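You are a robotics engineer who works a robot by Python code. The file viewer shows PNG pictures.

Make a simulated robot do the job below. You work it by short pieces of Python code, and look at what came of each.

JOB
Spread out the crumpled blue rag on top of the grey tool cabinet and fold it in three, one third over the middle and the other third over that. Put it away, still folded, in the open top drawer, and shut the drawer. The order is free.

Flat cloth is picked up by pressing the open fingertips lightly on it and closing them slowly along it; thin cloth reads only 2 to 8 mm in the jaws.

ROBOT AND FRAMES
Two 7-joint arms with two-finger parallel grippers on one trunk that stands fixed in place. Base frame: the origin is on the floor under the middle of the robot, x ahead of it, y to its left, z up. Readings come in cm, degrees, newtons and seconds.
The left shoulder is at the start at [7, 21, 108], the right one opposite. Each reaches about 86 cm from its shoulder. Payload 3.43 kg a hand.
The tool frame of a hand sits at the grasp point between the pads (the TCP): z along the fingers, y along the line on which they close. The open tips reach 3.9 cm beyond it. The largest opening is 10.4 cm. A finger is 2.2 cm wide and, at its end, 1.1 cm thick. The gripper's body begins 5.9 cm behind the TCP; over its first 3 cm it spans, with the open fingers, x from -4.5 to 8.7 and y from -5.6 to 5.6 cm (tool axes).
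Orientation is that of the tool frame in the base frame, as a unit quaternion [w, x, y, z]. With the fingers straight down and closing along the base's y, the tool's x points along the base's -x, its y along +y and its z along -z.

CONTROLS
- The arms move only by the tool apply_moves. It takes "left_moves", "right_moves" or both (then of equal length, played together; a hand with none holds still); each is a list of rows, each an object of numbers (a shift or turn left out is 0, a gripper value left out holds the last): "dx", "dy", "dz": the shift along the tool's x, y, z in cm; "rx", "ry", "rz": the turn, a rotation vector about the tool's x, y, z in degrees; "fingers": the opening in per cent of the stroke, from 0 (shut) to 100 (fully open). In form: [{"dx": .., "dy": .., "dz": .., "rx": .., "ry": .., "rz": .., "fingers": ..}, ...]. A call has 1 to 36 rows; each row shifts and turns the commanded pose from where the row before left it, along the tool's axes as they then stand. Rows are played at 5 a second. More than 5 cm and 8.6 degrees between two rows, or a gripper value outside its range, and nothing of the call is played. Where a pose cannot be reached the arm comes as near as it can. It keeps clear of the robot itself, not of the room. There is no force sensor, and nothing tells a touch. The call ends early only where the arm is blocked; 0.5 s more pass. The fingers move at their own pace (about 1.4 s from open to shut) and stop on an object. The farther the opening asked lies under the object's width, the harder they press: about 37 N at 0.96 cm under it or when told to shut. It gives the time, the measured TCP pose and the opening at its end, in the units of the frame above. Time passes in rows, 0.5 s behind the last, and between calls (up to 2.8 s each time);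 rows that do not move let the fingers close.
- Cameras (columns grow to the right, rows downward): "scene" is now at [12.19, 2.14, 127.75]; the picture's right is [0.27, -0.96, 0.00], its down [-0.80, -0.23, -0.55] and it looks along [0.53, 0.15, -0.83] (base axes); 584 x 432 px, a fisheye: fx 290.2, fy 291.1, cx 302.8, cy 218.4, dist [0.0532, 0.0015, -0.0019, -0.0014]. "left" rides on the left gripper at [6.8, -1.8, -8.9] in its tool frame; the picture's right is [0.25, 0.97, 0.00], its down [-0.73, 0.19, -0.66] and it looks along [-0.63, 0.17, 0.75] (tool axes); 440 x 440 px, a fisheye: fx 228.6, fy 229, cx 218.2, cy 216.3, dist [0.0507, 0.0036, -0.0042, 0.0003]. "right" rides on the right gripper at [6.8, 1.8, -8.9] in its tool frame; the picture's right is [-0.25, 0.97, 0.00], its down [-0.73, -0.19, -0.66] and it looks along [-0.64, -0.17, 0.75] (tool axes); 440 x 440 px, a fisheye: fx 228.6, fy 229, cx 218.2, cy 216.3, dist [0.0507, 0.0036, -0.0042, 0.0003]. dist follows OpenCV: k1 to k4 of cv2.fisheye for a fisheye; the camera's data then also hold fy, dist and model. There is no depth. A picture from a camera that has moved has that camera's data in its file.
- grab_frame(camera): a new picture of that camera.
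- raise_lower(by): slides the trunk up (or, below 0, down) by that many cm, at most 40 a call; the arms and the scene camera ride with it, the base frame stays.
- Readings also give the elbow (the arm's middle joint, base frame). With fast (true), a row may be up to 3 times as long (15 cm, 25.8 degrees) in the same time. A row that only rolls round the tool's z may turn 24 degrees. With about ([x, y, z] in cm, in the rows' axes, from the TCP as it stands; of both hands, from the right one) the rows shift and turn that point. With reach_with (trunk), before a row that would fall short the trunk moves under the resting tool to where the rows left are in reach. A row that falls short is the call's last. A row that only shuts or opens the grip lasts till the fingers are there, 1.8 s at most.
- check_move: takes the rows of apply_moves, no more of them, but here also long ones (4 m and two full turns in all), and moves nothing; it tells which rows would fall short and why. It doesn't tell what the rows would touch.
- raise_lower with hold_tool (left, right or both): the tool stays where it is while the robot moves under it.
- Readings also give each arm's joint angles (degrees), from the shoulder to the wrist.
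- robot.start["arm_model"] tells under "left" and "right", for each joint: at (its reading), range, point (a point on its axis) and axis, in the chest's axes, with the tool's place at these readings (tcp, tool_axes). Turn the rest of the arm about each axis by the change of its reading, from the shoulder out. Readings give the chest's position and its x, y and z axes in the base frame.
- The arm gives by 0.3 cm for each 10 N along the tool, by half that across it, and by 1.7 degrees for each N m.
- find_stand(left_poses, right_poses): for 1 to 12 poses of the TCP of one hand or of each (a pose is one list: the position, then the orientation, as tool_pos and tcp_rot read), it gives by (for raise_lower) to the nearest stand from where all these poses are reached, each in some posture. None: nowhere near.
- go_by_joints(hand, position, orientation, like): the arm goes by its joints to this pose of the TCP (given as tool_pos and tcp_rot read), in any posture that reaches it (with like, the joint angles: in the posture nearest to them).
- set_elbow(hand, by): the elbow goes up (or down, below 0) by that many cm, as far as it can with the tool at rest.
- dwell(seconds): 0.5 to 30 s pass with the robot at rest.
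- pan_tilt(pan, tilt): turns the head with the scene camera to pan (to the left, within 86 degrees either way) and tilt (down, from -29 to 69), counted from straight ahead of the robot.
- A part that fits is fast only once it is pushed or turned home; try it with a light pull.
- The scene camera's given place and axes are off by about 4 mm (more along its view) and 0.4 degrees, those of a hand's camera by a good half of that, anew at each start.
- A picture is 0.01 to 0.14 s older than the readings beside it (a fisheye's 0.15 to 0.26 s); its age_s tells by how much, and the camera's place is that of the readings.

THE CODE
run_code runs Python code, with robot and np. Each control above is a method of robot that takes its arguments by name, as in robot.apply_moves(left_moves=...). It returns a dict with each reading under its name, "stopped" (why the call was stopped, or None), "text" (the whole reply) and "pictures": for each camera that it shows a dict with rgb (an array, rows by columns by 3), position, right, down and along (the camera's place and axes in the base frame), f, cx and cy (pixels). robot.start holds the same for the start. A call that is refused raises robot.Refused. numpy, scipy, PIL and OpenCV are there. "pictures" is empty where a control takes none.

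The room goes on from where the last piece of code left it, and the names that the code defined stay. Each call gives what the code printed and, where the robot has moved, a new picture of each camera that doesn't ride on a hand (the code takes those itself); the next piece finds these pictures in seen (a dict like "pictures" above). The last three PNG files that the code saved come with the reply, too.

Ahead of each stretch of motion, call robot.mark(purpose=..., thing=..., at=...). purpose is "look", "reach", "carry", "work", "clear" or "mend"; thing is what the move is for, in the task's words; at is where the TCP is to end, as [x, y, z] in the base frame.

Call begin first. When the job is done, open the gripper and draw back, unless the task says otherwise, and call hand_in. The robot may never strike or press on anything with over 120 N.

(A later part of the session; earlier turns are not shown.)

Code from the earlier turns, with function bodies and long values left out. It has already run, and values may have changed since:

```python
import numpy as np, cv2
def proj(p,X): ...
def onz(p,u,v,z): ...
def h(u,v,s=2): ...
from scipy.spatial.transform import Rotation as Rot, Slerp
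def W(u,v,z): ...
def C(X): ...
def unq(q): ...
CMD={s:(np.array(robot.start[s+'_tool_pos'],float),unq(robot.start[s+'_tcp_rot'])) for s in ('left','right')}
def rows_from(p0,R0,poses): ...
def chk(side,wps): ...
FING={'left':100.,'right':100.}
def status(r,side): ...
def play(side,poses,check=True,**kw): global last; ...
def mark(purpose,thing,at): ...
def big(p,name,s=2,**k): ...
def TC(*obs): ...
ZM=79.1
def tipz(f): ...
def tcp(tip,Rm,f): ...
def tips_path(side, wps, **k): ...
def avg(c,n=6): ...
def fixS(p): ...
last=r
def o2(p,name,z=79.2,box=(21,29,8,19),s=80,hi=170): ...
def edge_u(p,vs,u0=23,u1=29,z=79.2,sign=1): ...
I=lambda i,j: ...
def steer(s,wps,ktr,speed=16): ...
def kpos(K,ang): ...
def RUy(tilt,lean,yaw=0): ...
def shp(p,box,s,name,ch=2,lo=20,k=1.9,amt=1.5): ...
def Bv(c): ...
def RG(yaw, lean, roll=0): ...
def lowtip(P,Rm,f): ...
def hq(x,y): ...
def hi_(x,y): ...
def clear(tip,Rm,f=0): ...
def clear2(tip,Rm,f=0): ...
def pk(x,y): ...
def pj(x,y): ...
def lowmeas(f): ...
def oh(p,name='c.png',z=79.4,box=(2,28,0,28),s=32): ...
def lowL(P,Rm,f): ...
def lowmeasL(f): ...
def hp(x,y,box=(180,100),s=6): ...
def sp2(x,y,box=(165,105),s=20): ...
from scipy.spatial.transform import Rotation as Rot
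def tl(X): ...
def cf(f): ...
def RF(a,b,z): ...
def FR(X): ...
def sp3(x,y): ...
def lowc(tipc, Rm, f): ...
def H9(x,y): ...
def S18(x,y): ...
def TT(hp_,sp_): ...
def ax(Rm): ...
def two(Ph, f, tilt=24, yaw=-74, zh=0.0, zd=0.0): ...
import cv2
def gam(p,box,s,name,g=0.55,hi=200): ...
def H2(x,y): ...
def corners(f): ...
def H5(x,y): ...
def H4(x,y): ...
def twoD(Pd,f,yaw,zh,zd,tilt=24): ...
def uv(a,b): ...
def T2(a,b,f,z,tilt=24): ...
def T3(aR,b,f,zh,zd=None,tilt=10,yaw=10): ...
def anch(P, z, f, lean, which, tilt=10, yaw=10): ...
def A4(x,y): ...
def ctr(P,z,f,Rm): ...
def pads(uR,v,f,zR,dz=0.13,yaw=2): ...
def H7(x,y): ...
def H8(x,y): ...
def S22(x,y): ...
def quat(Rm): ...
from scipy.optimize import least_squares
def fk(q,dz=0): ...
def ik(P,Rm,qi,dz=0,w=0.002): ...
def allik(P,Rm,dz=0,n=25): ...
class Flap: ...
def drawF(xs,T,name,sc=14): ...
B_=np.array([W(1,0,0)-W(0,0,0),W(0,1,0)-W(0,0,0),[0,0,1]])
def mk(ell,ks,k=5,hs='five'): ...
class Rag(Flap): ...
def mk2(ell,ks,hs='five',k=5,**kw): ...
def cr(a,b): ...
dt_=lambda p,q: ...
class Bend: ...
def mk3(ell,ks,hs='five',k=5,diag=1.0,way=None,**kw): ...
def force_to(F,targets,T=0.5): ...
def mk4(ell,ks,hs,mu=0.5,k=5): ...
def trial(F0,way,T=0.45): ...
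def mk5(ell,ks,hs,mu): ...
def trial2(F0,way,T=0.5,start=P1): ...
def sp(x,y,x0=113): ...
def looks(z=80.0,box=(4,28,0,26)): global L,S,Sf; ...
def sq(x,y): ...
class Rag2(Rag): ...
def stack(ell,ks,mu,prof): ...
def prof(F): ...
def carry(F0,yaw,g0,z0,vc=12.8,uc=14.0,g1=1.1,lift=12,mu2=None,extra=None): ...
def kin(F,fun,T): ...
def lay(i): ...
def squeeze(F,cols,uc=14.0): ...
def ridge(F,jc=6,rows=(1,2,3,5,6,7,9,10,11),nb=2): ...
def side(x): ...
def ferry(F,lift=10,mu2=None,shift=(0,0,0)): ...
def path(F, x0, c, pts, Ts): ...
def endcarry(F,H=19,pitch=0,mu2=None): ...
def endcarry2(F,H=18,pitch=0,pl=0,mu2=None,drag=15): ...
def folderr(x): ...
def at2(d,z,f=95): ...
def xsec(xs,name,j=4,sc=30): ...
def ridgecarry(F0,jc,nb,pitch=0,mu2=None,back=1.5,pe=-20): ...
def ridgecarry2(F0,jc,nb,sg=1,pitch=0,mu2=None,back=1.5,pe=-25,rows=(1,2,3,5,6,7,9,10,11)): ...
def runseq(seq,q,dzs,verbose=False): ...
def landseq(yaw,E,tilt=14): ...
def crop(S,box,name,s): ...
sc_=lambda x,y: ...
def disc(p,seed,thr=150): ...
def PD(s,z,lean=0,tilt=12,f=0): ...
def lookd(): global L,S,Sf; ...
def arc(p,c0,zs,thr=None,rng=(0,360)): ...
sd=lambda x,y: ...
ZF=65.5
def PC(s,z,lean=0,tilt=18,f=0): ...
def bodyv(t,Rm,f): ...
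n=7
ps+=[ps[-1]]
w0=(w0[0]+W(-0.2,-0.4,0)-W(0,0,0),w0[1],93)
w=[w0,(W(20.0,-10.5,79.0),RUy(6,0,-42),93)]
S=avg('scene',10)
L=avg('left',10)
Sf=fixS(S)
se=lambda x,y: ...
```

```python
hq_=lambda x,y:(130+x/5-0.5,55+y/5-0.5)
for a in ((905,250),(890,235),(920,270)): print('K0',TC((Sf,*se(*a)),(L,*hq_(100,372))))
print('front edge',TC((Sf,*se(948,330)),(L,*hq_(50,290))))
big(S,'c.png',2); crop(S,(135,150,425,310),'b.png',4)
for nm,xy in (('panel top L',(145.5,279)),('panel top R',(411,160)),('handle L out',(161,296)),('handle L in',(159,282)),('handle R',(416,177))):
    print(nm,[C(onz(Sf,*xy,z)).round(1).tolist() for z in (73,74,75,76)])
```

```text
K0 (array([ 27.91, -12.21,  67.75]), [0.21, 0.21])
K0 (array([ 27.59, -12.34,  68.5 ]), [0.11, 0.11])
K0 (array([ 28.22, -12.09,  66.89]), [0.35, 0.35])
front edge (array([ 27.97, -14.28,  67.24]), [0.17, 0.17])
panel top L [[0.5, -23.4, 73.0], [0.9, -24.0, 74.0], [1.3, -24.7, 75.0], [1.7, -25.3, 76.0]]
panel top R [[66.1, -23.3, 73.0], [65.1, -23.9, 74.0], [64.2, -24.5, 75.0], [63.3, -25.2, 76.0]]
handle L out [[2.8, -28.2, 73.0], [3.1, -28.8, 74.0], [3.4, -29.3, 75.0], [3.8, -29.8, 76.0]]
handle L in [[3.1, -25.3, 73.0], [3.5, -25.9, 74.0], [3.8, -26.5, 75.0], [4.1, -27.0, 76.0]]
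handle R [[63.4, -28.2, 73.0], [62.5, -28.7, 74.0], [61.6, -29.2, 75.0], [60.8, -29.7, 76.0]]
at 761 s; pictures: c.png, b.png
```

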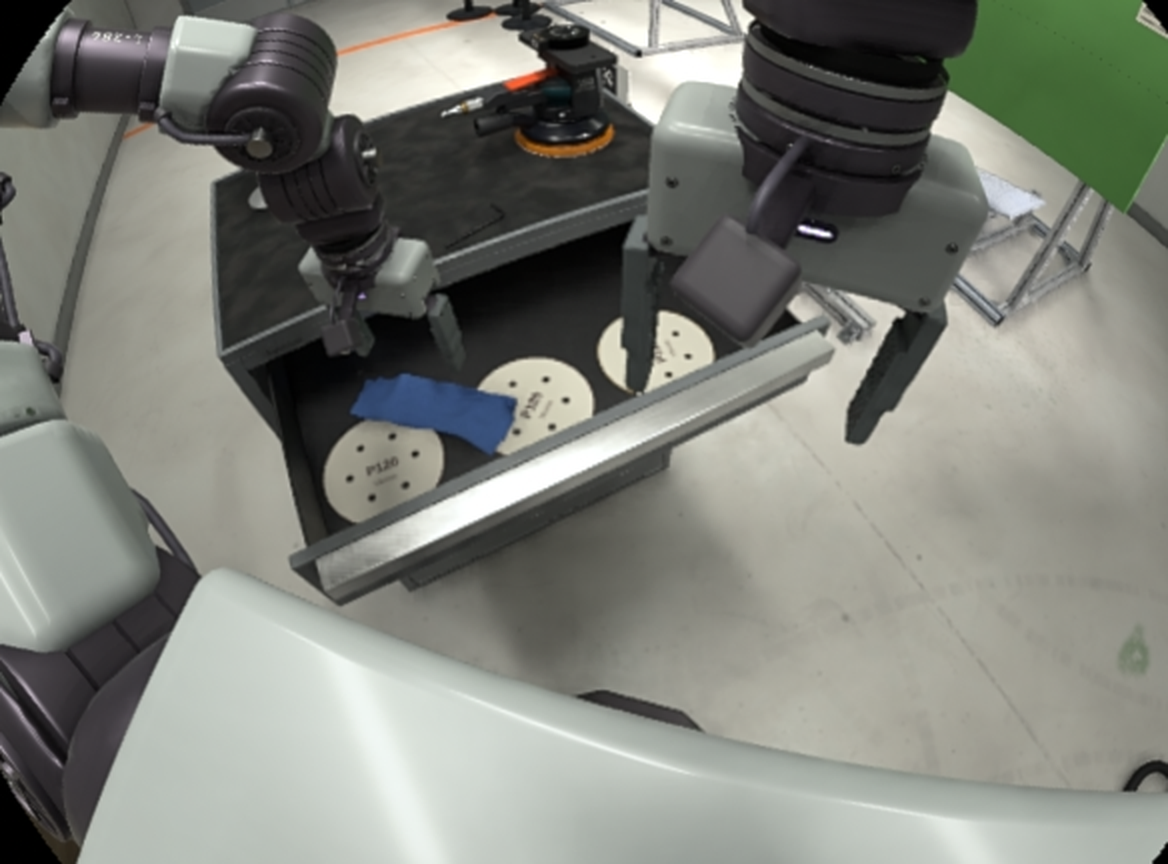

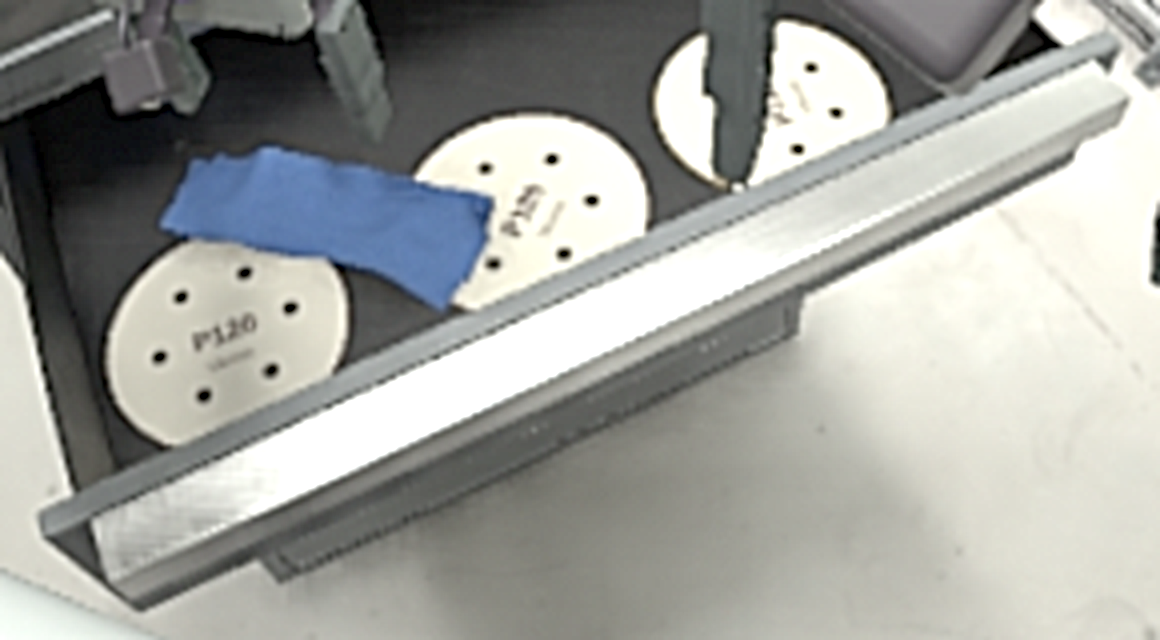

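```python
Uv=W(1,0,0)-W(0,0,0)
def RP(t,yaw): return Rot.from_rotvec(Uv*np.radians(t)).as_matrix()@RUy(0,0,yaw)
print((B_@RP(20,-90)).round(2))
CH=np.array(last['chest position']); CA=np.array(last['chest axes']).T; qn=np.array(last['left_joint angles'])
for u in (12,18,24):
    for yaw in (-60,-90):
        for t0_ in (-10,0,10):
            seq=[('a',W(u,-24,79.5),RP(t0_,(yaw-42)/2),30),('b',W(u,-32,78),RP(t0_,yaw),0),('c',W(u,-32,71.5),RP(t0_,yaw),0),('d',W(u,-16,71.5),RP(10,yaw),0),('e',W(u,-2,71.5),RP(22,yaw),0)]
            es,q=runseq(seq[:3],qn,[0]*3); es2,q2=runseq(seq[3:],q,[0]*2); print(u,yaw,t0_,es+es2,q.round(0),q2.round(0))
```

```text
[[-1.   -0.    0.  ]
 [-0.    0.94  0.34]
 [-0.    0.34 -0.94]]
12 -60 -10 [0.6, 6.5, 4.8, 0.0, 0.0] [-55. 146.  12. 143. -24.  -5. 152.] [-47. 141.   1. 122. -30. -18. 133.]
12 -60 0 [3.6, 9.3, 7.5, 0.0, 0.0] [-62. 146.  25. 143. -38. -11. 161.] [-49. 131.  12. 122. -44. -19. 130.]
12 -60 10 [6.7, 11.9, 10.3, 0.0, 0.0] [-65. 146.  33. 143. -49. -15. 168.] [-52. 125.  22. 121. -53. -21. 129.]
12 -90 -10 [0.6, 6.5, 4.8, 0.0, 0.0] [-55. 146.  12. 143. -24.  -5. 122.] [-47. 141.   1. 122. -30. -18. 103.]
12 -90 0 [3.6, 9.3, 7.5, 0.0, 0.0] [-62. 146.  25. 143. -38. -11. 131.] [-49. 131.  12. 122. -44. -19. 100.]
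12 -90 10 [6.7, 11.9, 10.2, 0.0, 0.0] [-65. 146.  33. 143. -49. -15. 138.] [-52. 125.  22. 121. -53. -21.  99.]
18 -60 -10 [0.0, 3.6, 2.2, 0.0, 0.0] [-63. 146.  36. 143. -41.  -4. 167.] [-56. 138.  23. 117. -48. -16. 137.]
18 -60 0 [1.2, 6.2, 5.0, 0.0, 0.0] [-65. 146.  44. 143. -51.  -7. 171.] [-60. 133.  32. 116. -56. -17. 135.]
18 -60 10 [4.5, 9.3, 8.3, 0.0, 0.0] [-65. 146.  44. 143. -55. -11. 171.] [-61. 132.  34. 116. -58. -18. 135.]
18 -90 -10 [0.0, 3.6, 2.1, 0.0, 0.0] [-63. 146.  36. 143. -41.  -4. 137.] [-56. 138.  23. 117. -48. -16. 107.]
18 -90 0 [1.2, 6.1, 5.0, 0.0, 0.0] [-65. 146.  44. 143. -51.  -7. 142.] [-60. 133.  32. 116. -56. -17. 105.]
18 -90 10 [3.9, 8.6, 8.3, 0.0, 0.0] [-65. 146.  46. 143. -57.  -9. 144.] [-62. 131.  36. 116. -59. -18. 105.]
24 -60 -10 [0.0, 2.0, 1.8, 0.0, 0.0] [-65. 146.  48. 141. -47.  -1. 171.] [-64. 143.  35. 110. -55. -13. 140.]
24 -60 0 [2.0, 5.1, 4.7, 0.0, 0.0] [-65. 146.  49. 143. -52.  -7. 171.] [-64. 142.  37. 110. -57. -13. 140.]
24 -60 10 [4.9, 8.3, 8.1, 0.0, 0.0] [-65. 146.  50. 143. -56. -10. 171.] [-65. 141.  39. 109. -59. -14. 139.]
24 -90 -10 [0.0, 0.1, 1.8, 0.0, 0.0] [-65. 146.  48. 141. -47.  -1. 142.] [-64. 143.  35. 110. -55. -13. 110.]
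24 -90 0 [0.0, 3.1, 4.5, 0.0, 0.0] [-65. 146.  52. 143. -54.  -5. 145.] [-65. 141.  39. 109. -59. -14. 109.]
24 -90 10 [1.3, 6.7, 7.9, 0.0, 0.0] [-65. 146.  54. 143. -60.  -7. 146.] [-65. 141.  39. 109. -59. -14. 109.]
at 761 s; pictures: none, as the robot has not moved
```

```python
def mkarm(side):
    a=robot.start['arm_model'][side]; AT=np.array(a['at']); RNG=np.array(a['range']); PT=np.array(a['point']); AX=np.array(a['axis']); AX=AX/np.linalg.norm(AX,axis=1)[:,None]; T0=np.array(a['tcp']); TA=np.array(a['tool_axes']).T
    def fk_(q,dz=0):
        R=np.eye(3); t=np.zeros(3); el=None
        for i in range(7):
            Ri=Rot.from_rotvec(AX[i]*np.radians(q[i]-AT[i])).as_matrix()
            if i==3: el=R@PT[3]+t
            t=R@(PT[i]-Ri@PT[i])+t; R=R@Ri
        return CA@(R@T0+t)+CH+[0,0,dz], CA@R@TA, CA@el+CH+[0,0,dz]
    def ik_(P,Rm,qi,dz=0,w=0.002):
        def r(q):
            p,R_,_=fk_(q,dz); return np.r_[p-P,Rot.from_matrix(Rm.T@R_).as_rotvec()*30,w*(q-qi)]
        s=least_squares(r,np.clip(qi,RNG[:,0]+0.6,RNG[:,1]-0.6),bounds=(RNG[:,0]+0.5,RNG[:,1]-0.5)); return s.x,np.linalg.norm(s.fun[:6])
    return fk_,ik_,RNG
fkR,ikR,RNGR=mkarm('right'); qR=np.array(last['right_joint angles']); print(fkR(qR)[0],last['right_tool_pos'],RNGR.tolist(),CMD['right'][0])
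def runR(seq,q):
    p0,R0,_=fkR(q); es=[]; qs=[]
    for t,Rm,f in seq:
        P=tcp(t,Rm,f); sl=Slerp([0,1],Rot.from_matrix([R0,Rm]))
        for s_ in (0.33,0.66,1): q,e=ikR(p0+(P-p0)*s_,sl(s_).as_matrix(),q)
        p0,R0=P,Rm; es.append(round(float(e),1)); qs.append(q.round(0))
    return es,qs
for u in (36,42):
    for yaw in (0,-25):
        for ta,tb in ((15,35),(25,45),(35,55)):
            seq=[(W(u,-33,80),RP(ta,yaw),0),(W(u,-32,72.5),RP(ta,yaw),0),(W(u,-16,72.5),RP((ta+tb)/2,yaw),0),(W(u,-1.5,72.5),RP(tb,yaw),0)]
            es,qs=runR(seq,qR); print(u,yaw,ta,tb,es,qs[1],qs[-1])
```

```text
[ 30.63159764   0.1494344  103.01523212] [30.9, 0.24, 102.89] [[-66.0, 170.0], [-23.0, 147.0], [-147.0, 147.0], [2.0, 144.0], [-84.0, 84.0], [-115.0, 115.0], [-172.0, 172.0]] [ 30.94   0.2  102.96]
36 0 15 35 [5.0, 5.5, 10.4, 16.4] [ 130.  -22. -134.  127.  -29.  -15. -171.] [ 121.  -22. -146.   86.   -7.   -3. -171.]
36 0 25 45 [3.1, 4.1, 9.0, 15.8] [  95.   -3. -103.  135.  -83.  -33. -171.] [ 118.  -22. -137.   95.  -24.  -26. -171.]
36 0 35 55 [1.3, 2.5, 7.7, 15.2] [  93.   -1. -107.  138.  -83.  -46. -171.] [ 113.  -22. -134.   99.  -35.  -43. -171.]
36 -25 15 35 [0.0, 0.0, 0.0, 6.8] [ 106.    0. -113.  121.  -59.  -12. -171.] [ 111.  -22. -144.   73.  -11.    1. -171.]
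36 -25 25 45 [0.0, 0.0, 0.0, 5.9] [ 100.    4. -110.  128.  -63.  -28. -169.] [ 110.  -22. -145.   77.  -10.  -12. -171.]
36 -25 35 55 [0.0, 0.0, 0.2, 6.0] [  95.    6. -109.  134.  -66.  -44. -167.] [ 108.  -22. -145.   81.   -8.  -25. -171.]
42 0 15 35 [8.3, 8.4, 11.8, 16.4] [ 131.  -22. -141.  128.  -25.  -17. -171.] [ 120.  -22. -146.   85.  -12.   -5. -171.]
42 0 25 45 [6.0, 6.9, 10.6, 15.8] [  97.    2. -106.  138.  -83.  -36. -171.] [ 119.  -22. -146.   90.  -15.  -20. -171.]
42 0 35 55 [4.5, 5.3, 9.4, 15.3] [  95.    4. -110.  140.  -83.  -49. -171.] [ 115.  -22. -145.   94.  -21.  -36. -171.]
42 -25 15 35 [0.3, 1.0, 2.0, 6.1] [ 127.  -11. -146.  120.  -17.   -6. -171.] [ 110.  -22. -146.   69.  -13.    4. -171.]
42 -25 25 45 [0.9, 1.6, 2.4, 5.5] [ 125.   -9. -146.  127.  -16.  -23. -171.] [ 109.  -22. -146.   73.  -12.   -9. -171.]
42 -25 35 55 [0.6, 2.4, 3.2, 5.9] [  83.   16.  -93.  135.  -83.  -43. -171.] [ 107.  -22. -146.   77.  -11.  -23. -171.]
at 761 s; pictures: none, as the robot has not moved
```

```python
for u in (33,38,44):
    for yaw in (-45,-60,-80):
        for ta,tb in ((15,35),(25,50)):
            seq=[(W(u,-33,80),RP(ta,yaw),0),(W(u,-32,72.5),RP(ta,yaw),0),(W(u,-16,72.5),RP((ta+tb)/2,yaw),0),(W(u,-1.5,72.5),RP(tb,yaw),0)]
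            es,qs=runR(seq,qR); print(u,yaw,ta,tb,es,qs[1],qs[-1])
```

```text
33 -45 15 35 [0.0, 0.0, 0.0, 3.1] [ 105.   -4. -110.  121.  -62.  -13. -146.] [ 100.  -22. -126.   64.  -30.   -3. -171.]
33 -45 25 50 [0.0, 0.0, 0.0, 0.7] [ 102.   -3. -110.  128.  -64.  -28. -142.] [  98.  -22. -131.   69.  -20.  -19. -171.]
33 -60 15 35 [0.0, 0.0, 0.0, 1.6] [ 104.   -4. -109.  121.  -62.  -13. -131.] [  92.  -22. -113.   56.  -42.   -7. -171.]
33 -60 25 50 [0.0, 0.0, 0.0, 0.0] [ 102.   -3. -110.  128.  -64.  -28. -127.] [  90.  -18. -118.   66.  -27.  -23. -171.]
33 -80 15 35 [0.0, 0.0, 0.0, 0.7] [ 104.   -4. -109.  121.  -63.  -13. -112.] [  83.  -22.  -93.   47.  -52.  -18. -171.]
33 -80 25 50 [0.0, 0.0, 0.0, 0.0] [ 101.   -3. -110.  128.  -64.  -28. -107.] [  89.  -18. -117.   66.  -27.  -23. -152.]
38 -45 15 35 [0.0, 0.0, 0.0, 1.7] [ 103.    4. -110.  120.  -62.  -12. -156.] [ 101.  -22. -134.   59.  -25.    5. -171.]
38 -45 25 50 [0.0, 0.0, 0.0, 0.0] [  99.    8. -109.  127.  -62.  -27. -154.] [  99.  -20. -138.   67.  -14.  -15. -171.]
38 -60 15 35 [0.0, 0.0, 0.0, 0.3] [ 103.    4. -110.  120.  -62.  -12. -141.] [  94.  -22. -121.   50.  -37.    3. -171.]
38 -60 25 50 [0.0, 0.0, 0.0, 0.0] [  99.    8. -109.  127.  -62.  -27. -139.] [  92.  -15. -123.   66.  -22.  -18. -171.]
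38 -80 15 35 [0.0, 0.0, 0.0, 0.0] [ 102.    4. -109.  120.  -63.  -12. -121.] [  92.  -22. -116.   47.  -41.    1. -157.]
38 -80 25 50 [0.0, 0.0, 0.0, 0.0] [  99.    8. -109.  127.  -63.  -27. -119.] [  87.  -12. -113.   65.  -26.  -21. -161.]
44 -45 15 35 [0.0, 0.0, 0.0, 0.2] [ 102.   13. -111.  117.  -60.  -10. -168.] [  99.  -22. -143.   50.  -19.   14. -171.]
44 -45 25 50 [0.0, 0.0, 0.0, 0.0] [  98.   19. -109.  124.  -59.  -24. -169.] [  99.  -17. -145.   64.   -6.   -9. -171.]
44 -60 15 35 [0.0, 0.0, 0.0, 0.0] [ 102.   13. -111.  117.  -61.  -10. -153.] [  95.  -20. -128.   45.  -31.   11. -171.]
44 -60 25 50 [0.0, 0.0, 0.0, 0.0] [  98.   19. -109.  124.  -59.  -24. -154.] [  94.  -11. -129.   63.  -15.  -11. -171.]
44 -80 15 35 [0.0, 0.0, 0.0, 0.0] [ 102.   13. -110.  117.  -62.  -10. -133.] [  91.  -19. -116.   42.  -39.    6. -163.]
44 -80 25 50 [0.0, 0.0, 0.0, 0.0] [  98.   19. -108.  124.  -59.  -24. -134.] [  85.   -6. -110.   62.  -25.  -16. -169.]
at 761 s; pictures: none, as the robot has not moved
```

```python
Rr=avg('right',6); big(Rr,'b.png',2); crop(S,(138,262,198,312),'c.png',16); crop(S,(380,150,425,195),'a.png',18)
print(C(Rr['position']),C(S['position']))
```

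```text
[ 28.15835115 -45.47992371 111.81      ] [ 19.62459377 -53.94723644 122.73      ]
at 761 s; pictures: b.png, c.png, a.png
```

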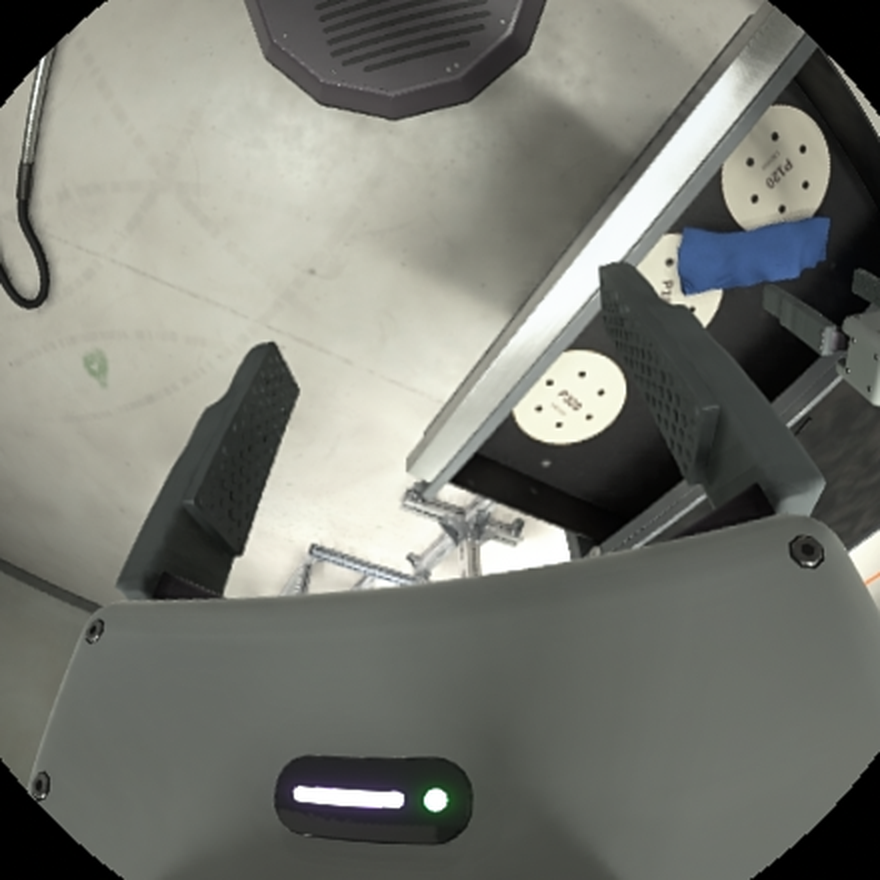

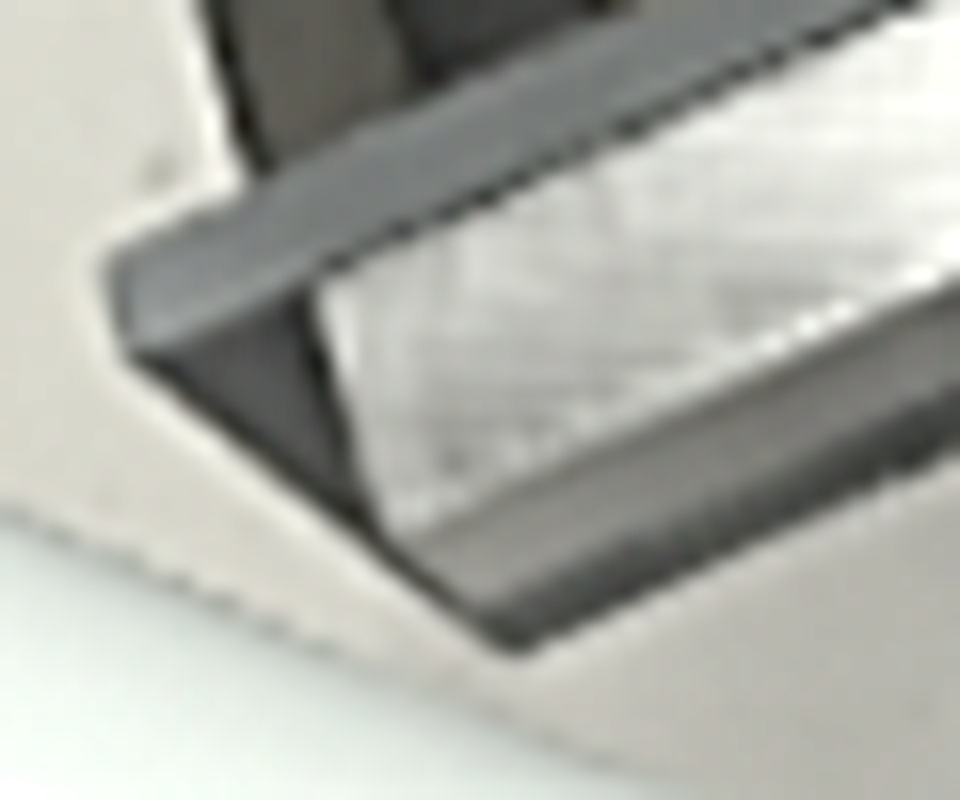

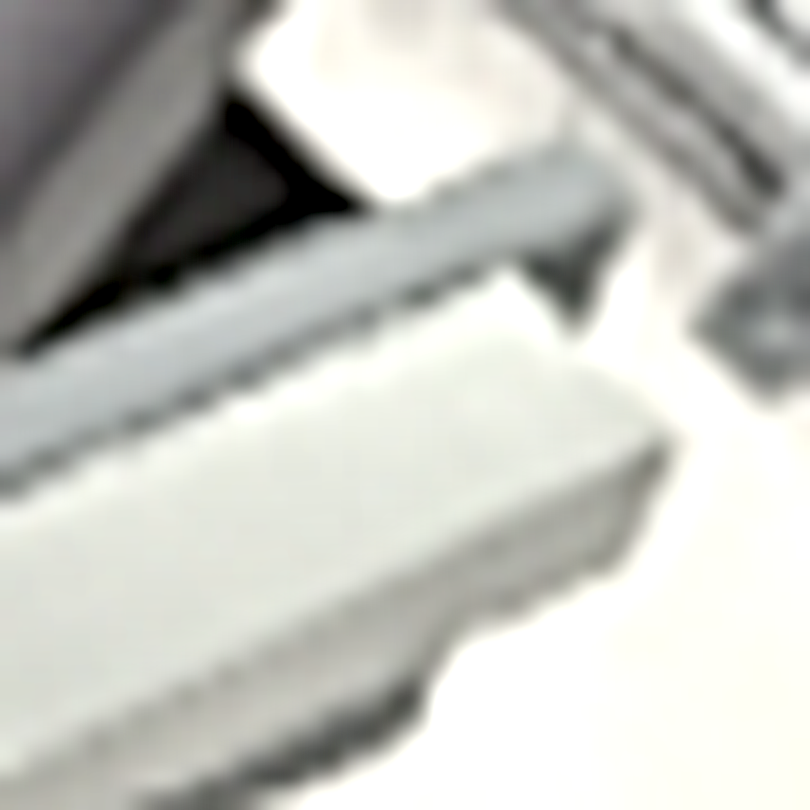

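```python
s1=lambda x,y:(138+x/16-0.5,262+y/16-0.5); s2=lambda x,y:(380+x/18-0.5,150+y/18-0.5)
print('lip top R',TC((Sf,*s2(672,438)),(Rr,*h(408,471))),'lip bot R',TC((Sf,*s2(615,565)),(Rr,*h(407,459))))
def onv(p,x,y,v):
    a=C(onz(p,x,y,70)); b=C(onz(p,x,y,75)); return (a+(b-a)*(v-a[1])/(b[1]-a[1])).round(2)
for zt in (74.5,75.3,76):
    c=C(onz(Sf,*s1(130,348),zt)); hb=onv(Sf,*s1(315,285),c[1]); hf=C(onz(Sf,*s1(400,545),hb[2]))
    print(zt,'panel out',c.round(2),'in',C(onz(Sf,*s1(105,265),zt)).round(2),'bottom',onv(Sf,*s1(517,655),c[1]),'handle root',hb,'front',hf.round(2),'lip bottom',onv(Sf,*s1(480,612),hf[1]),'R front',C(onz(Sf,*s2(672,438),hb[2])).round(2),'R bot',onv(Sf,*s2(615,565),hf[1]))
for xy in ((600,245),(560,292),(500,362)):
    pass
g=Rr['rgb'].astype(float).mean(2)
for z in (73.5,74.5,75.5):
    print(z,[int(cv2.getRectSubPix(g.astype(np.float32),(1,1),tuple(float(a) for a in proj(Rr,W(38,v,z))[:2]))[0,0]) for v in np.arange(-31,-23.4,0.5)])
```

```text
lip top R (array([ 60.86, -29.53,  76.66]), [0.11, 0.11]) lip bot R (array([ 59.2 , -30.53,  76.47]), [0.09, 0.09])
74.5 panel out [  0.94 -25.21  74.5 ] in [  0.88 -24.02  74.5 ] bottom [  0.81 -25.21  62.54] handle root [  3.28 -25.21  74.06] front [  3.43 -28.83  74.06] lip bottom [  3.36 -28.83  71.62] R front [ 63.34 -28.07  74.06] R bot [ 62.04 -28.83  73.  ]
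75.3 panel out [  1.25 -25.69  75.3 ] in [  1.19 -24.52  75.3 ] bottom [  1.12 -25.69  63.53] handle root [  3.55 -25.69  74.87] front [  3.7  -29.25  74.87] lip bottom [  3.63 -29.25  72.47] R front [ 62.61 -28.5   74.87] R bot [ 61.34 -29.25  73.83]
76 panel out [  1.52 -26.11  76.  ] in [  1.46 -24.95  76.  ] bottom [  1.39 -26.11  64.41] handle root [  3.79 -26.11  75.57] front [  3.93 -29.61  75.57] lip bottom [  3.86 -29.61  73.21] R front [ 61.98 -28.87  75.57] R bot [ 60.73 -29.61  74.54]
73.5 [123, 116, 107, 110, 149, 158, 252, 252, 252, 251, 250, 246, 212, 150, 149, 153]
74.5 [118, 108, 97, 149, 154, 252, 252, 251, 251, 249, 246, 198, 152, 150, 150, 75]
75.5 [112, 92, 148, 153, 252, 252, 252, 250, 248, 244, 191, 151, 150, 144, 65, 68]
at 761 s; pictures: none, as the robot has not moved
```

```python
def push(v,t,z=73.3,u=38,yaw=-80):
    Rm=RP(t,yaw); o=1.27; return (W(u,v-o*np.cos(np.radians(t)),z-o*np.sin(np.radians(t))),Rm,0)
wr=[(W(37.5,-34.5,80),RP(20,-70),10),push(-31.2,26)]
pr=tips_path('right',wr,speed=16,blend=3)
wl=[(W(14,-13,92),RUy(0,0,-44),93)]
pl=tips_path('left',wl,nmin=len(pr))
rr=rows_from(*CMD['right'],pr); rl=rows_from(*CMD['left'],pl)
print(len(pr),len(pl),robot.check_move(left_moves=rl,right_moves=rr)['text'])
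print(chk('right',[(tcp(*x),x[1]) for x in wr+[push(-16,38),push(-1.5,48)]]))
```

```text
12 12 every row is in reach
every row is in reach
at 761 s; pictures: scene
```

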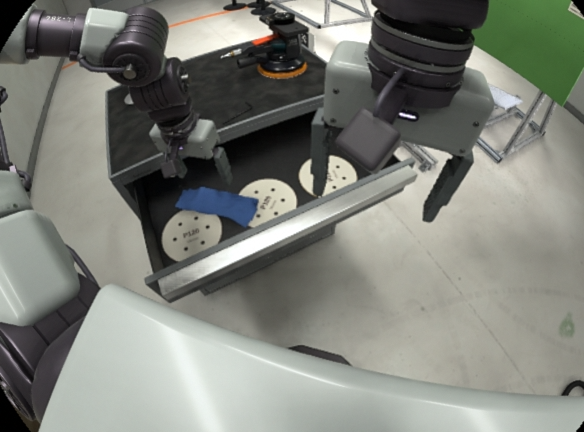

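```python
mark('reach','top drawer',pr[-1][0])
r=robot.apply_moves(left_moves=rl,right_moves=rr); last=r
CMD['left']=(pl[-1][0].copy(),pl[-1][1].copy()); CMD['right']=(pr[-1][0].copy(),pr[-1][1].copy()); FING['right']=0; FING['left']=93
status(r,'left'); status(r,'right')
Rr=avg('right',4); big(Rr,'b.png',2); S=avg('scene',4); Sf=fixS(S); big(S,'c.png',2)
g=Rr['rgb'].astype(float).mean(2); print(C(Rr['position']))
for z in (73.5,74.5,75.5):
    print(z,[int(cv2.getRectSubPix(g.astype(np.float32),(1,1),tuple(float(a) for a in proj(Rr,W(33,v,z))[:2]))[0,0]) for v in np.arange(-31,-23.4,0.5)])
```

```text
t=764.3 left pos [37.45 34.58 95.8 ] cab [ 13.94 -13.24  95.8 ] err [-0.21 -0.12  0.02] aerr 0.2 gap 9.65 q [-13.4, 134.5, 24.8, 125.5, -65.4, 36.6, 149.6] chest z 103.11 stopped None
t=764.3 right pos [39.81  3.39 74.77] cab [ 37.92 -33.32  74.77] err [-0.07  0.05  0.04] aerr 0.1 gap 0.02 q [100.9, 7.6, -110.6, 129.8, -61.2, -28.9, -116.8] chest z 103.11 stopped None
[ 30.94100595 -36.86660075  83.03      ]
73.5 [59, 55, 52, 48, 123, 124, 124, 125, 167, 236, 233, 233, 231, 217, 196, 178]
74.5 [56, 53, 126, 126, 125, 125, 193, 237, 234, 232, 224, 203, 180, 134, 98, 97]
75.5 [52, 126, 125, 126, 226, 236, 232, 232, 213, 174, 137, 101, 117, 126, 129, 116]
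at 764 s; pictures: scene, b.png, c.png
```

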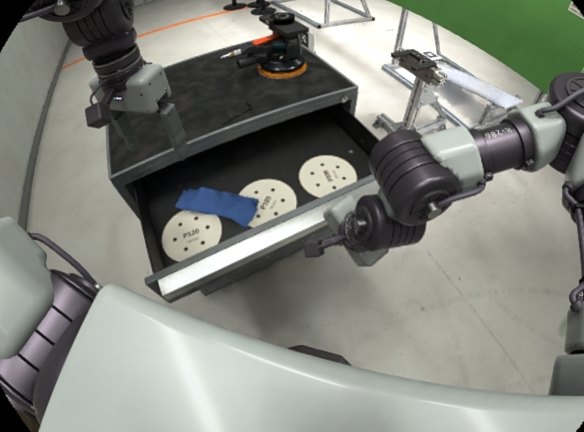

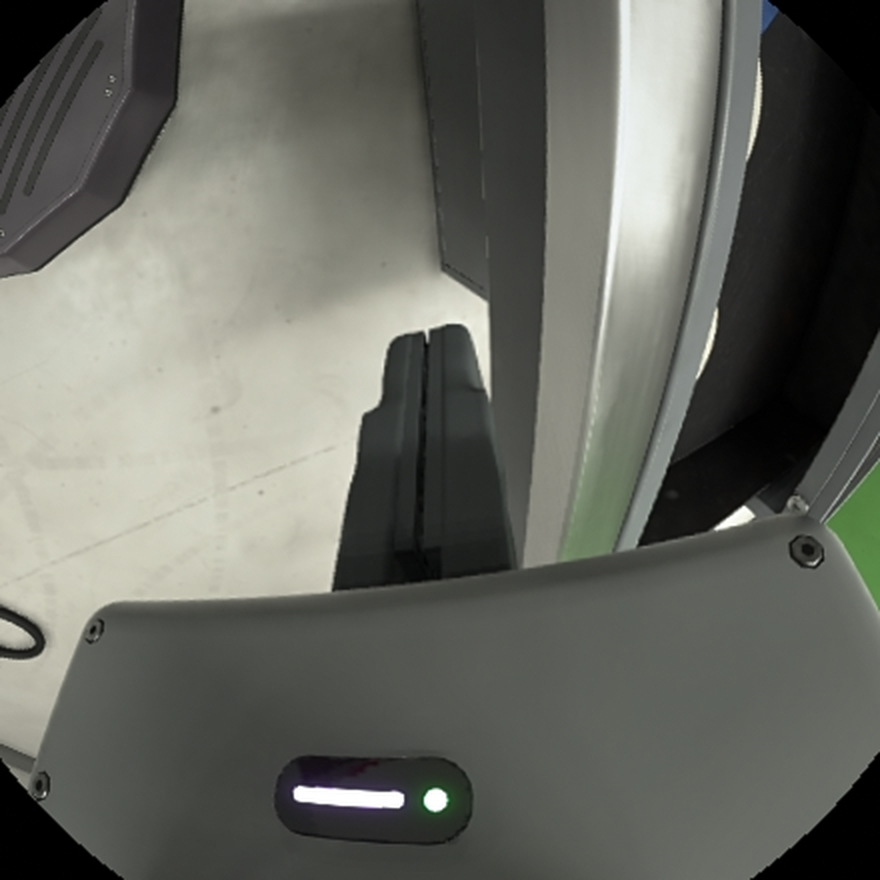

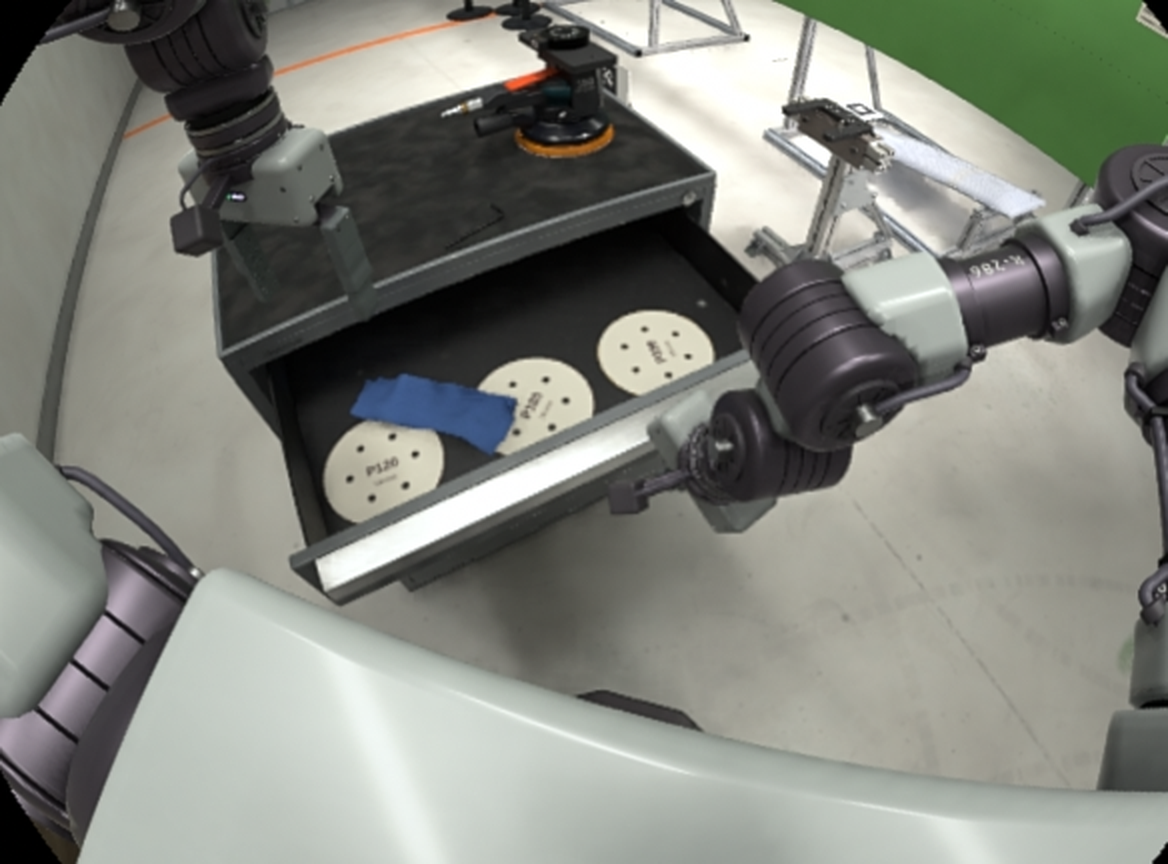

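```python
wa=[push(-29.4,27,74.3),push(-18,36,74.3),push(-7.0,46,74.3)]
mark('work','top drawer',tcp(*push(-3.5,47,74.3)))
ps=tips_path('right',wa,speed=9,blend=0.5)
sv=CMD['right']; CMD['right']=(ps[-1][0],ps[-1][1]); ps2=tips_path('right',[push(-4.3,47,74.3)],speed=3.5,ease=False); CMD['right']=sv
r=play('right',ps+ps2)
Rr=avg('right',4); big(Rr,'b.png',2); S=avg('scene',4); Sf=fixS(S); big(S,'c.png',2)
```

```text
t=768.8 right pos [58.67 21.83 74.9 ] cab [37.88 -6.94 74.9 ] err [-0.2  -0.03  0.02] aerr 0.4 gap 0.02 q [89.7, -7.1, -109.4, 77.5, -33.4, -25.8, -156.4] chest z 103.11 stopped None
at 769 s; pictures: scene, b.png, c.png
```

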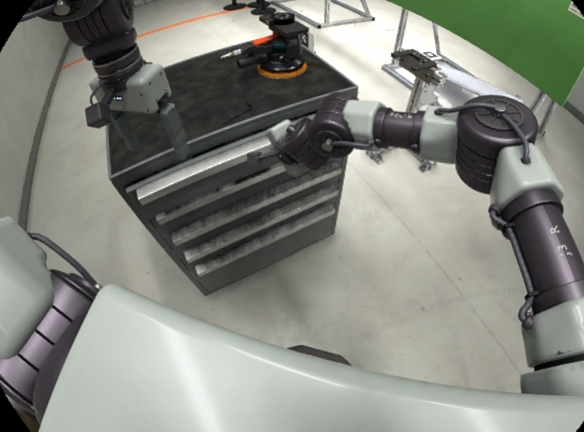

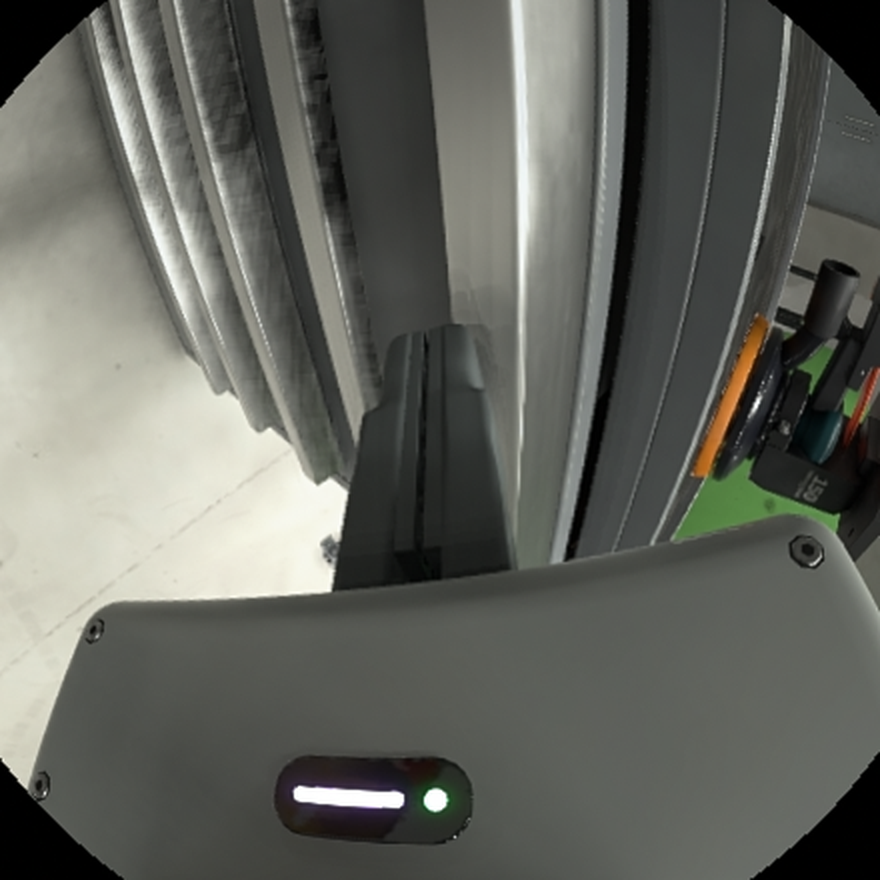

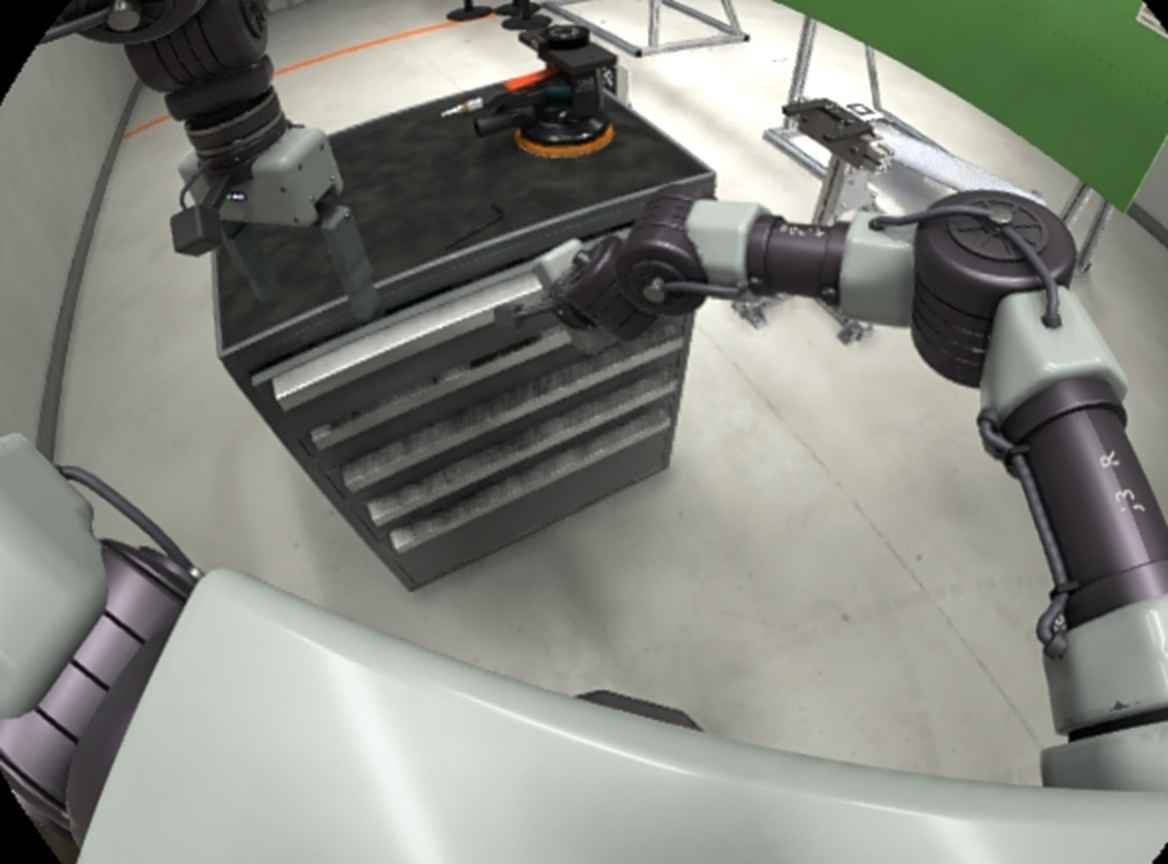

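```python
def lead():
    Rq=unq(last['right_tcp_rot']); t=np.array(last['right_tool_pos'])+Rq[:,2]*tipz(0); return C(t)[1]+1.27*np.cos(np.radians(47))
print(lead())
mark('work','top drawer',tcp(*push(-1.8,47,74.3)))
r=play('right',tips_path('right',[push(-2.1,47,74.3)],speed=2.5)); print(lead())
Rr=avg('right',4); big(Rr,'b.png',2); S=avg('scene',6); Sf=fixS(S); crop(S,(100,150,230,300),'c.png',6)
```

```text
-4.472316739467535
t=770.4 right pos [60.32 23.4  75.06] cab [37.91 -4.67 75.06] err [-0.13  0.01  0.18] aerr 0.2 gap 0.02 q [89.1, -10.1, -109.8, 70.3, -32.1, -22.2, -158.7] chest z 103.1 stopped None
-2.183082651660649
at 770 s; pictures: scene, b.png, c.png
```

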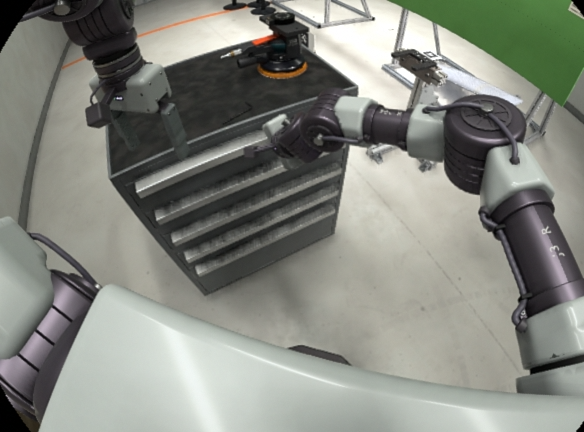

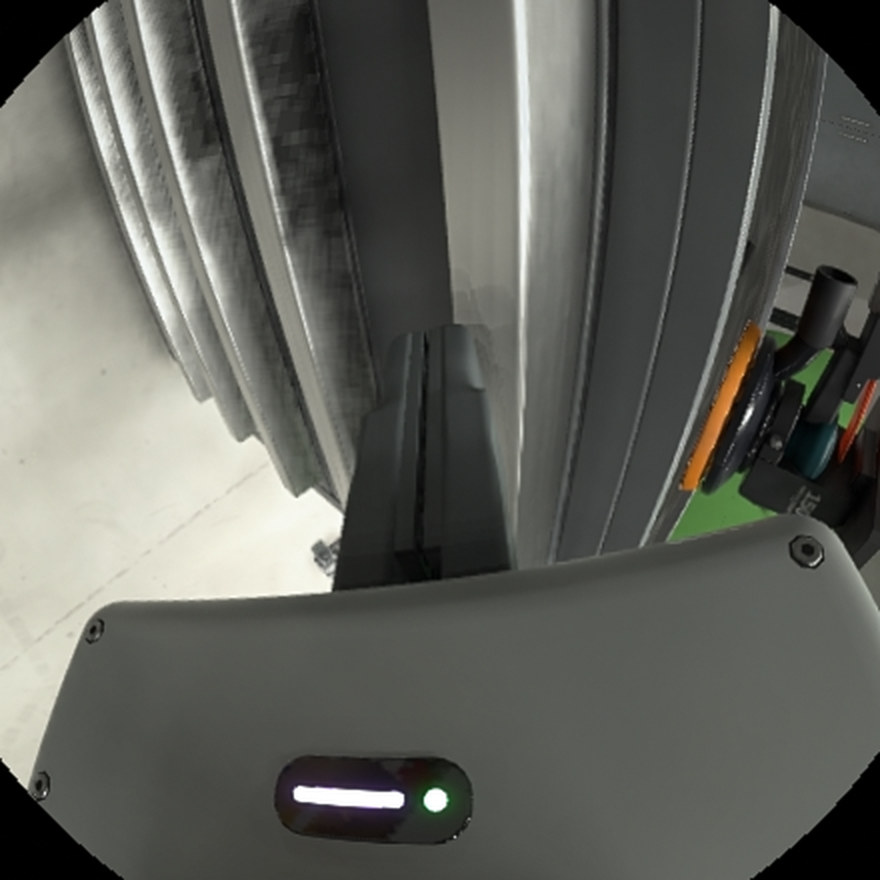

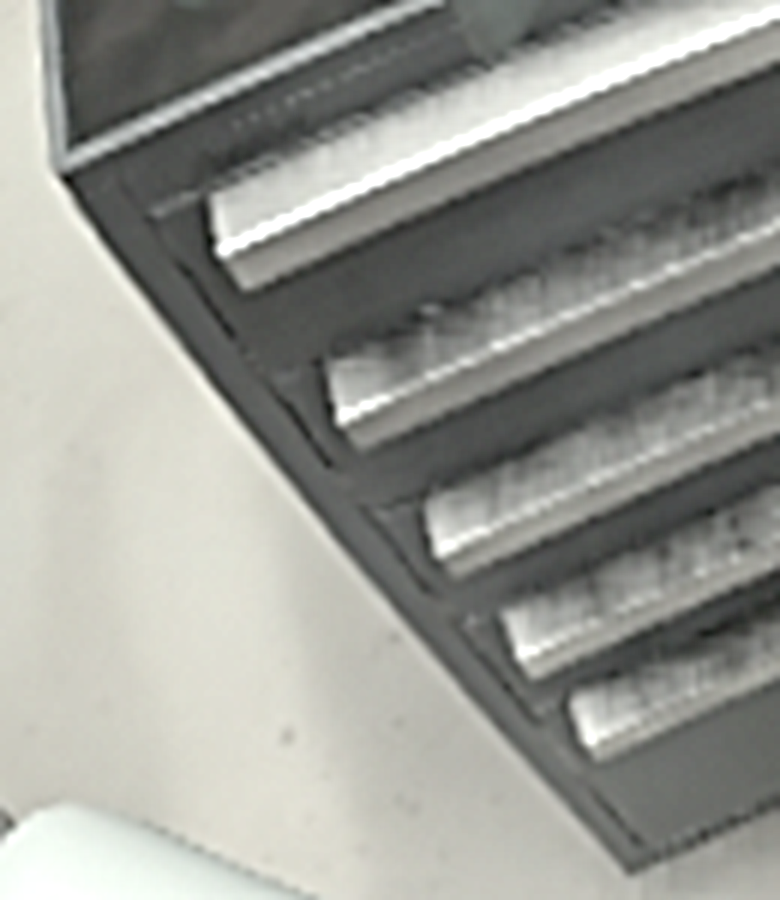

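```python
Sp=S
r=play('right',tips_path('right',[push(-1.5,47,74.3)],speed=2)); print(lead())
Rr=avg('right',4); big(Rr,'b.png',2); S=avg('scene',6); Sf=fixS(S); crop(S,(100,150,230,300),'c.png',6)
def shift(A,B,box):
    a=A['rgb'][box[1]:box[3],box[0]:box[2]].mean(2).astype(np.float32); b=B['rgb'][box[1]:box[3],box[0]:box[2]].mean(2).astype(np.float32)
    M=np.eye(2,3,dtype=np.float32); cv2.findTransformECC(a,b,M,cv2.MOTION_TRANSLATION); return M[:,2].round(2)
print('top handle px',shift(Sp,S,(128,176,160,202)),'lower',shift(Sp,S,(150,203,180,228)))
```

```text
t=771.3 right pos [60.44 23.58 74.96] cab [37.86 -4.45 74.96] err [-0.44 -0.23  0.08] aerr 0.4 gap 0.02 q [89.0, -10.7, -109.9, 69.2, -32.3, -21.8, -158.8] chest z 103.06 stopped None
-1.9749686164887756
top handle px [-0.1 -0.5] lower [ 0.05 -0.07]
at 771 s; pictures: scene, b.png, c.png
```

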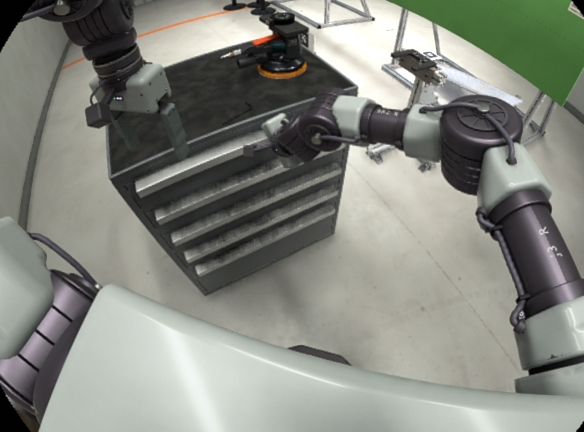

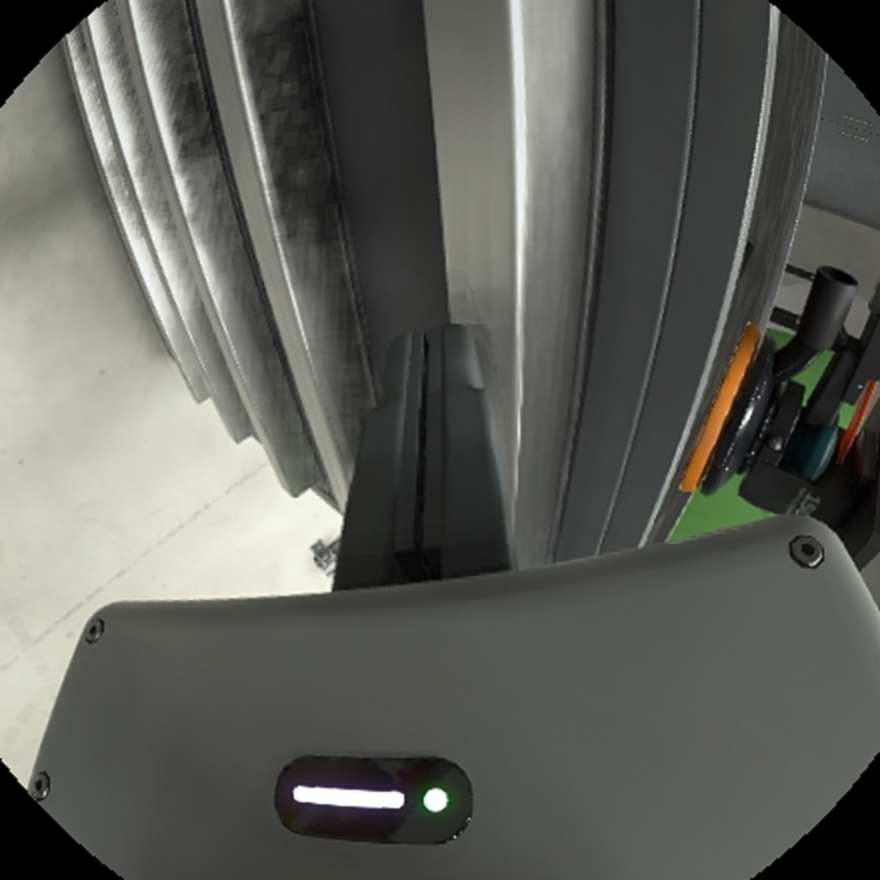

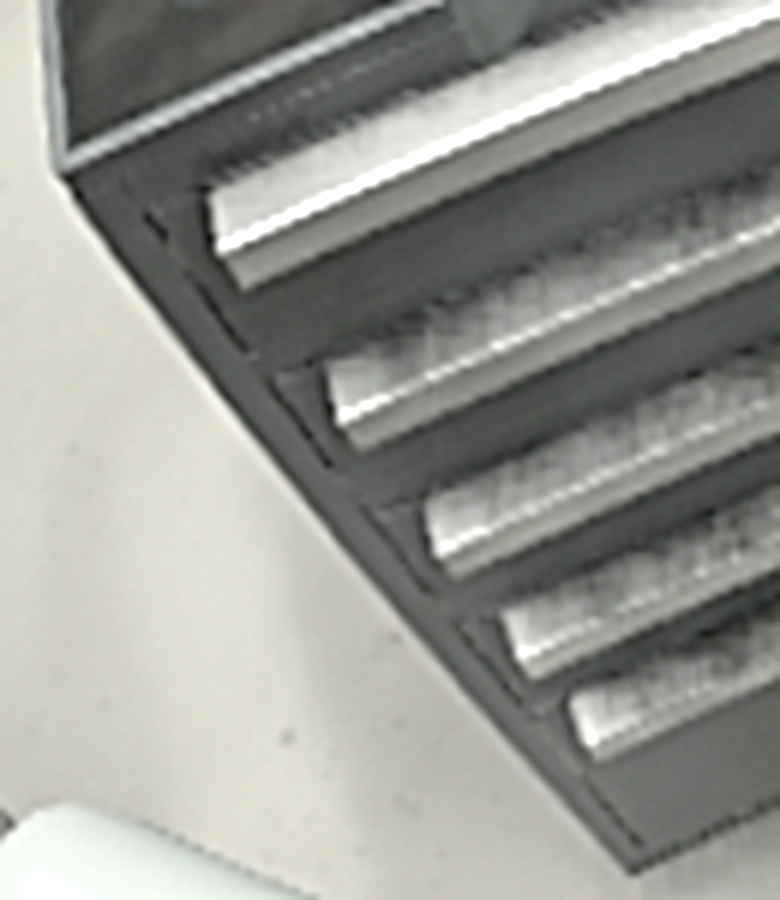

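```python
w=[(W(38,-7.5,76),RP(45,-78),0),(W(38,-22,86),RP(22,-62),100)]
print(chk('right',[(tcp(*x),x[1]) for x in w]))
mark('clear','top drawer',tcp(*w[-1]))
Sp=S
r=play('right',tips_path('right',w,speed=13,blend=1.5))
S=avg('scene',6); Sf=fixS(S); big(S,'c.png',2); L=avg('left',4); big(L,'b.png',2)
print('top handle px',shift(Sp,S,(128,176,160,202)),'lower',shift(Sp,S,(150,203,180,228)))
S0=robot.start['pictures']['scene']; big(S0,'a.png',2); print(last['left_finger_gap'],last['right_finger_gap'])
```

```text
every row is in reach
t=774.1 right pos [46.8  10.24 89.73] cab [ 37.89 -23.53  89.73] err [-0.13  0.03  0.11] aerr 0.3 gap 10.4 q [116.5, 2.7, -97.5, 105.6, -65.5, 4.3, -145.8] chest z 103.0 stopped None
top handle px [ 0.06 -0.08] lower [-0.01 -0.15]
9.65 10.4
at 774 s; pictures: scene, c.png, b.png, a.png
```

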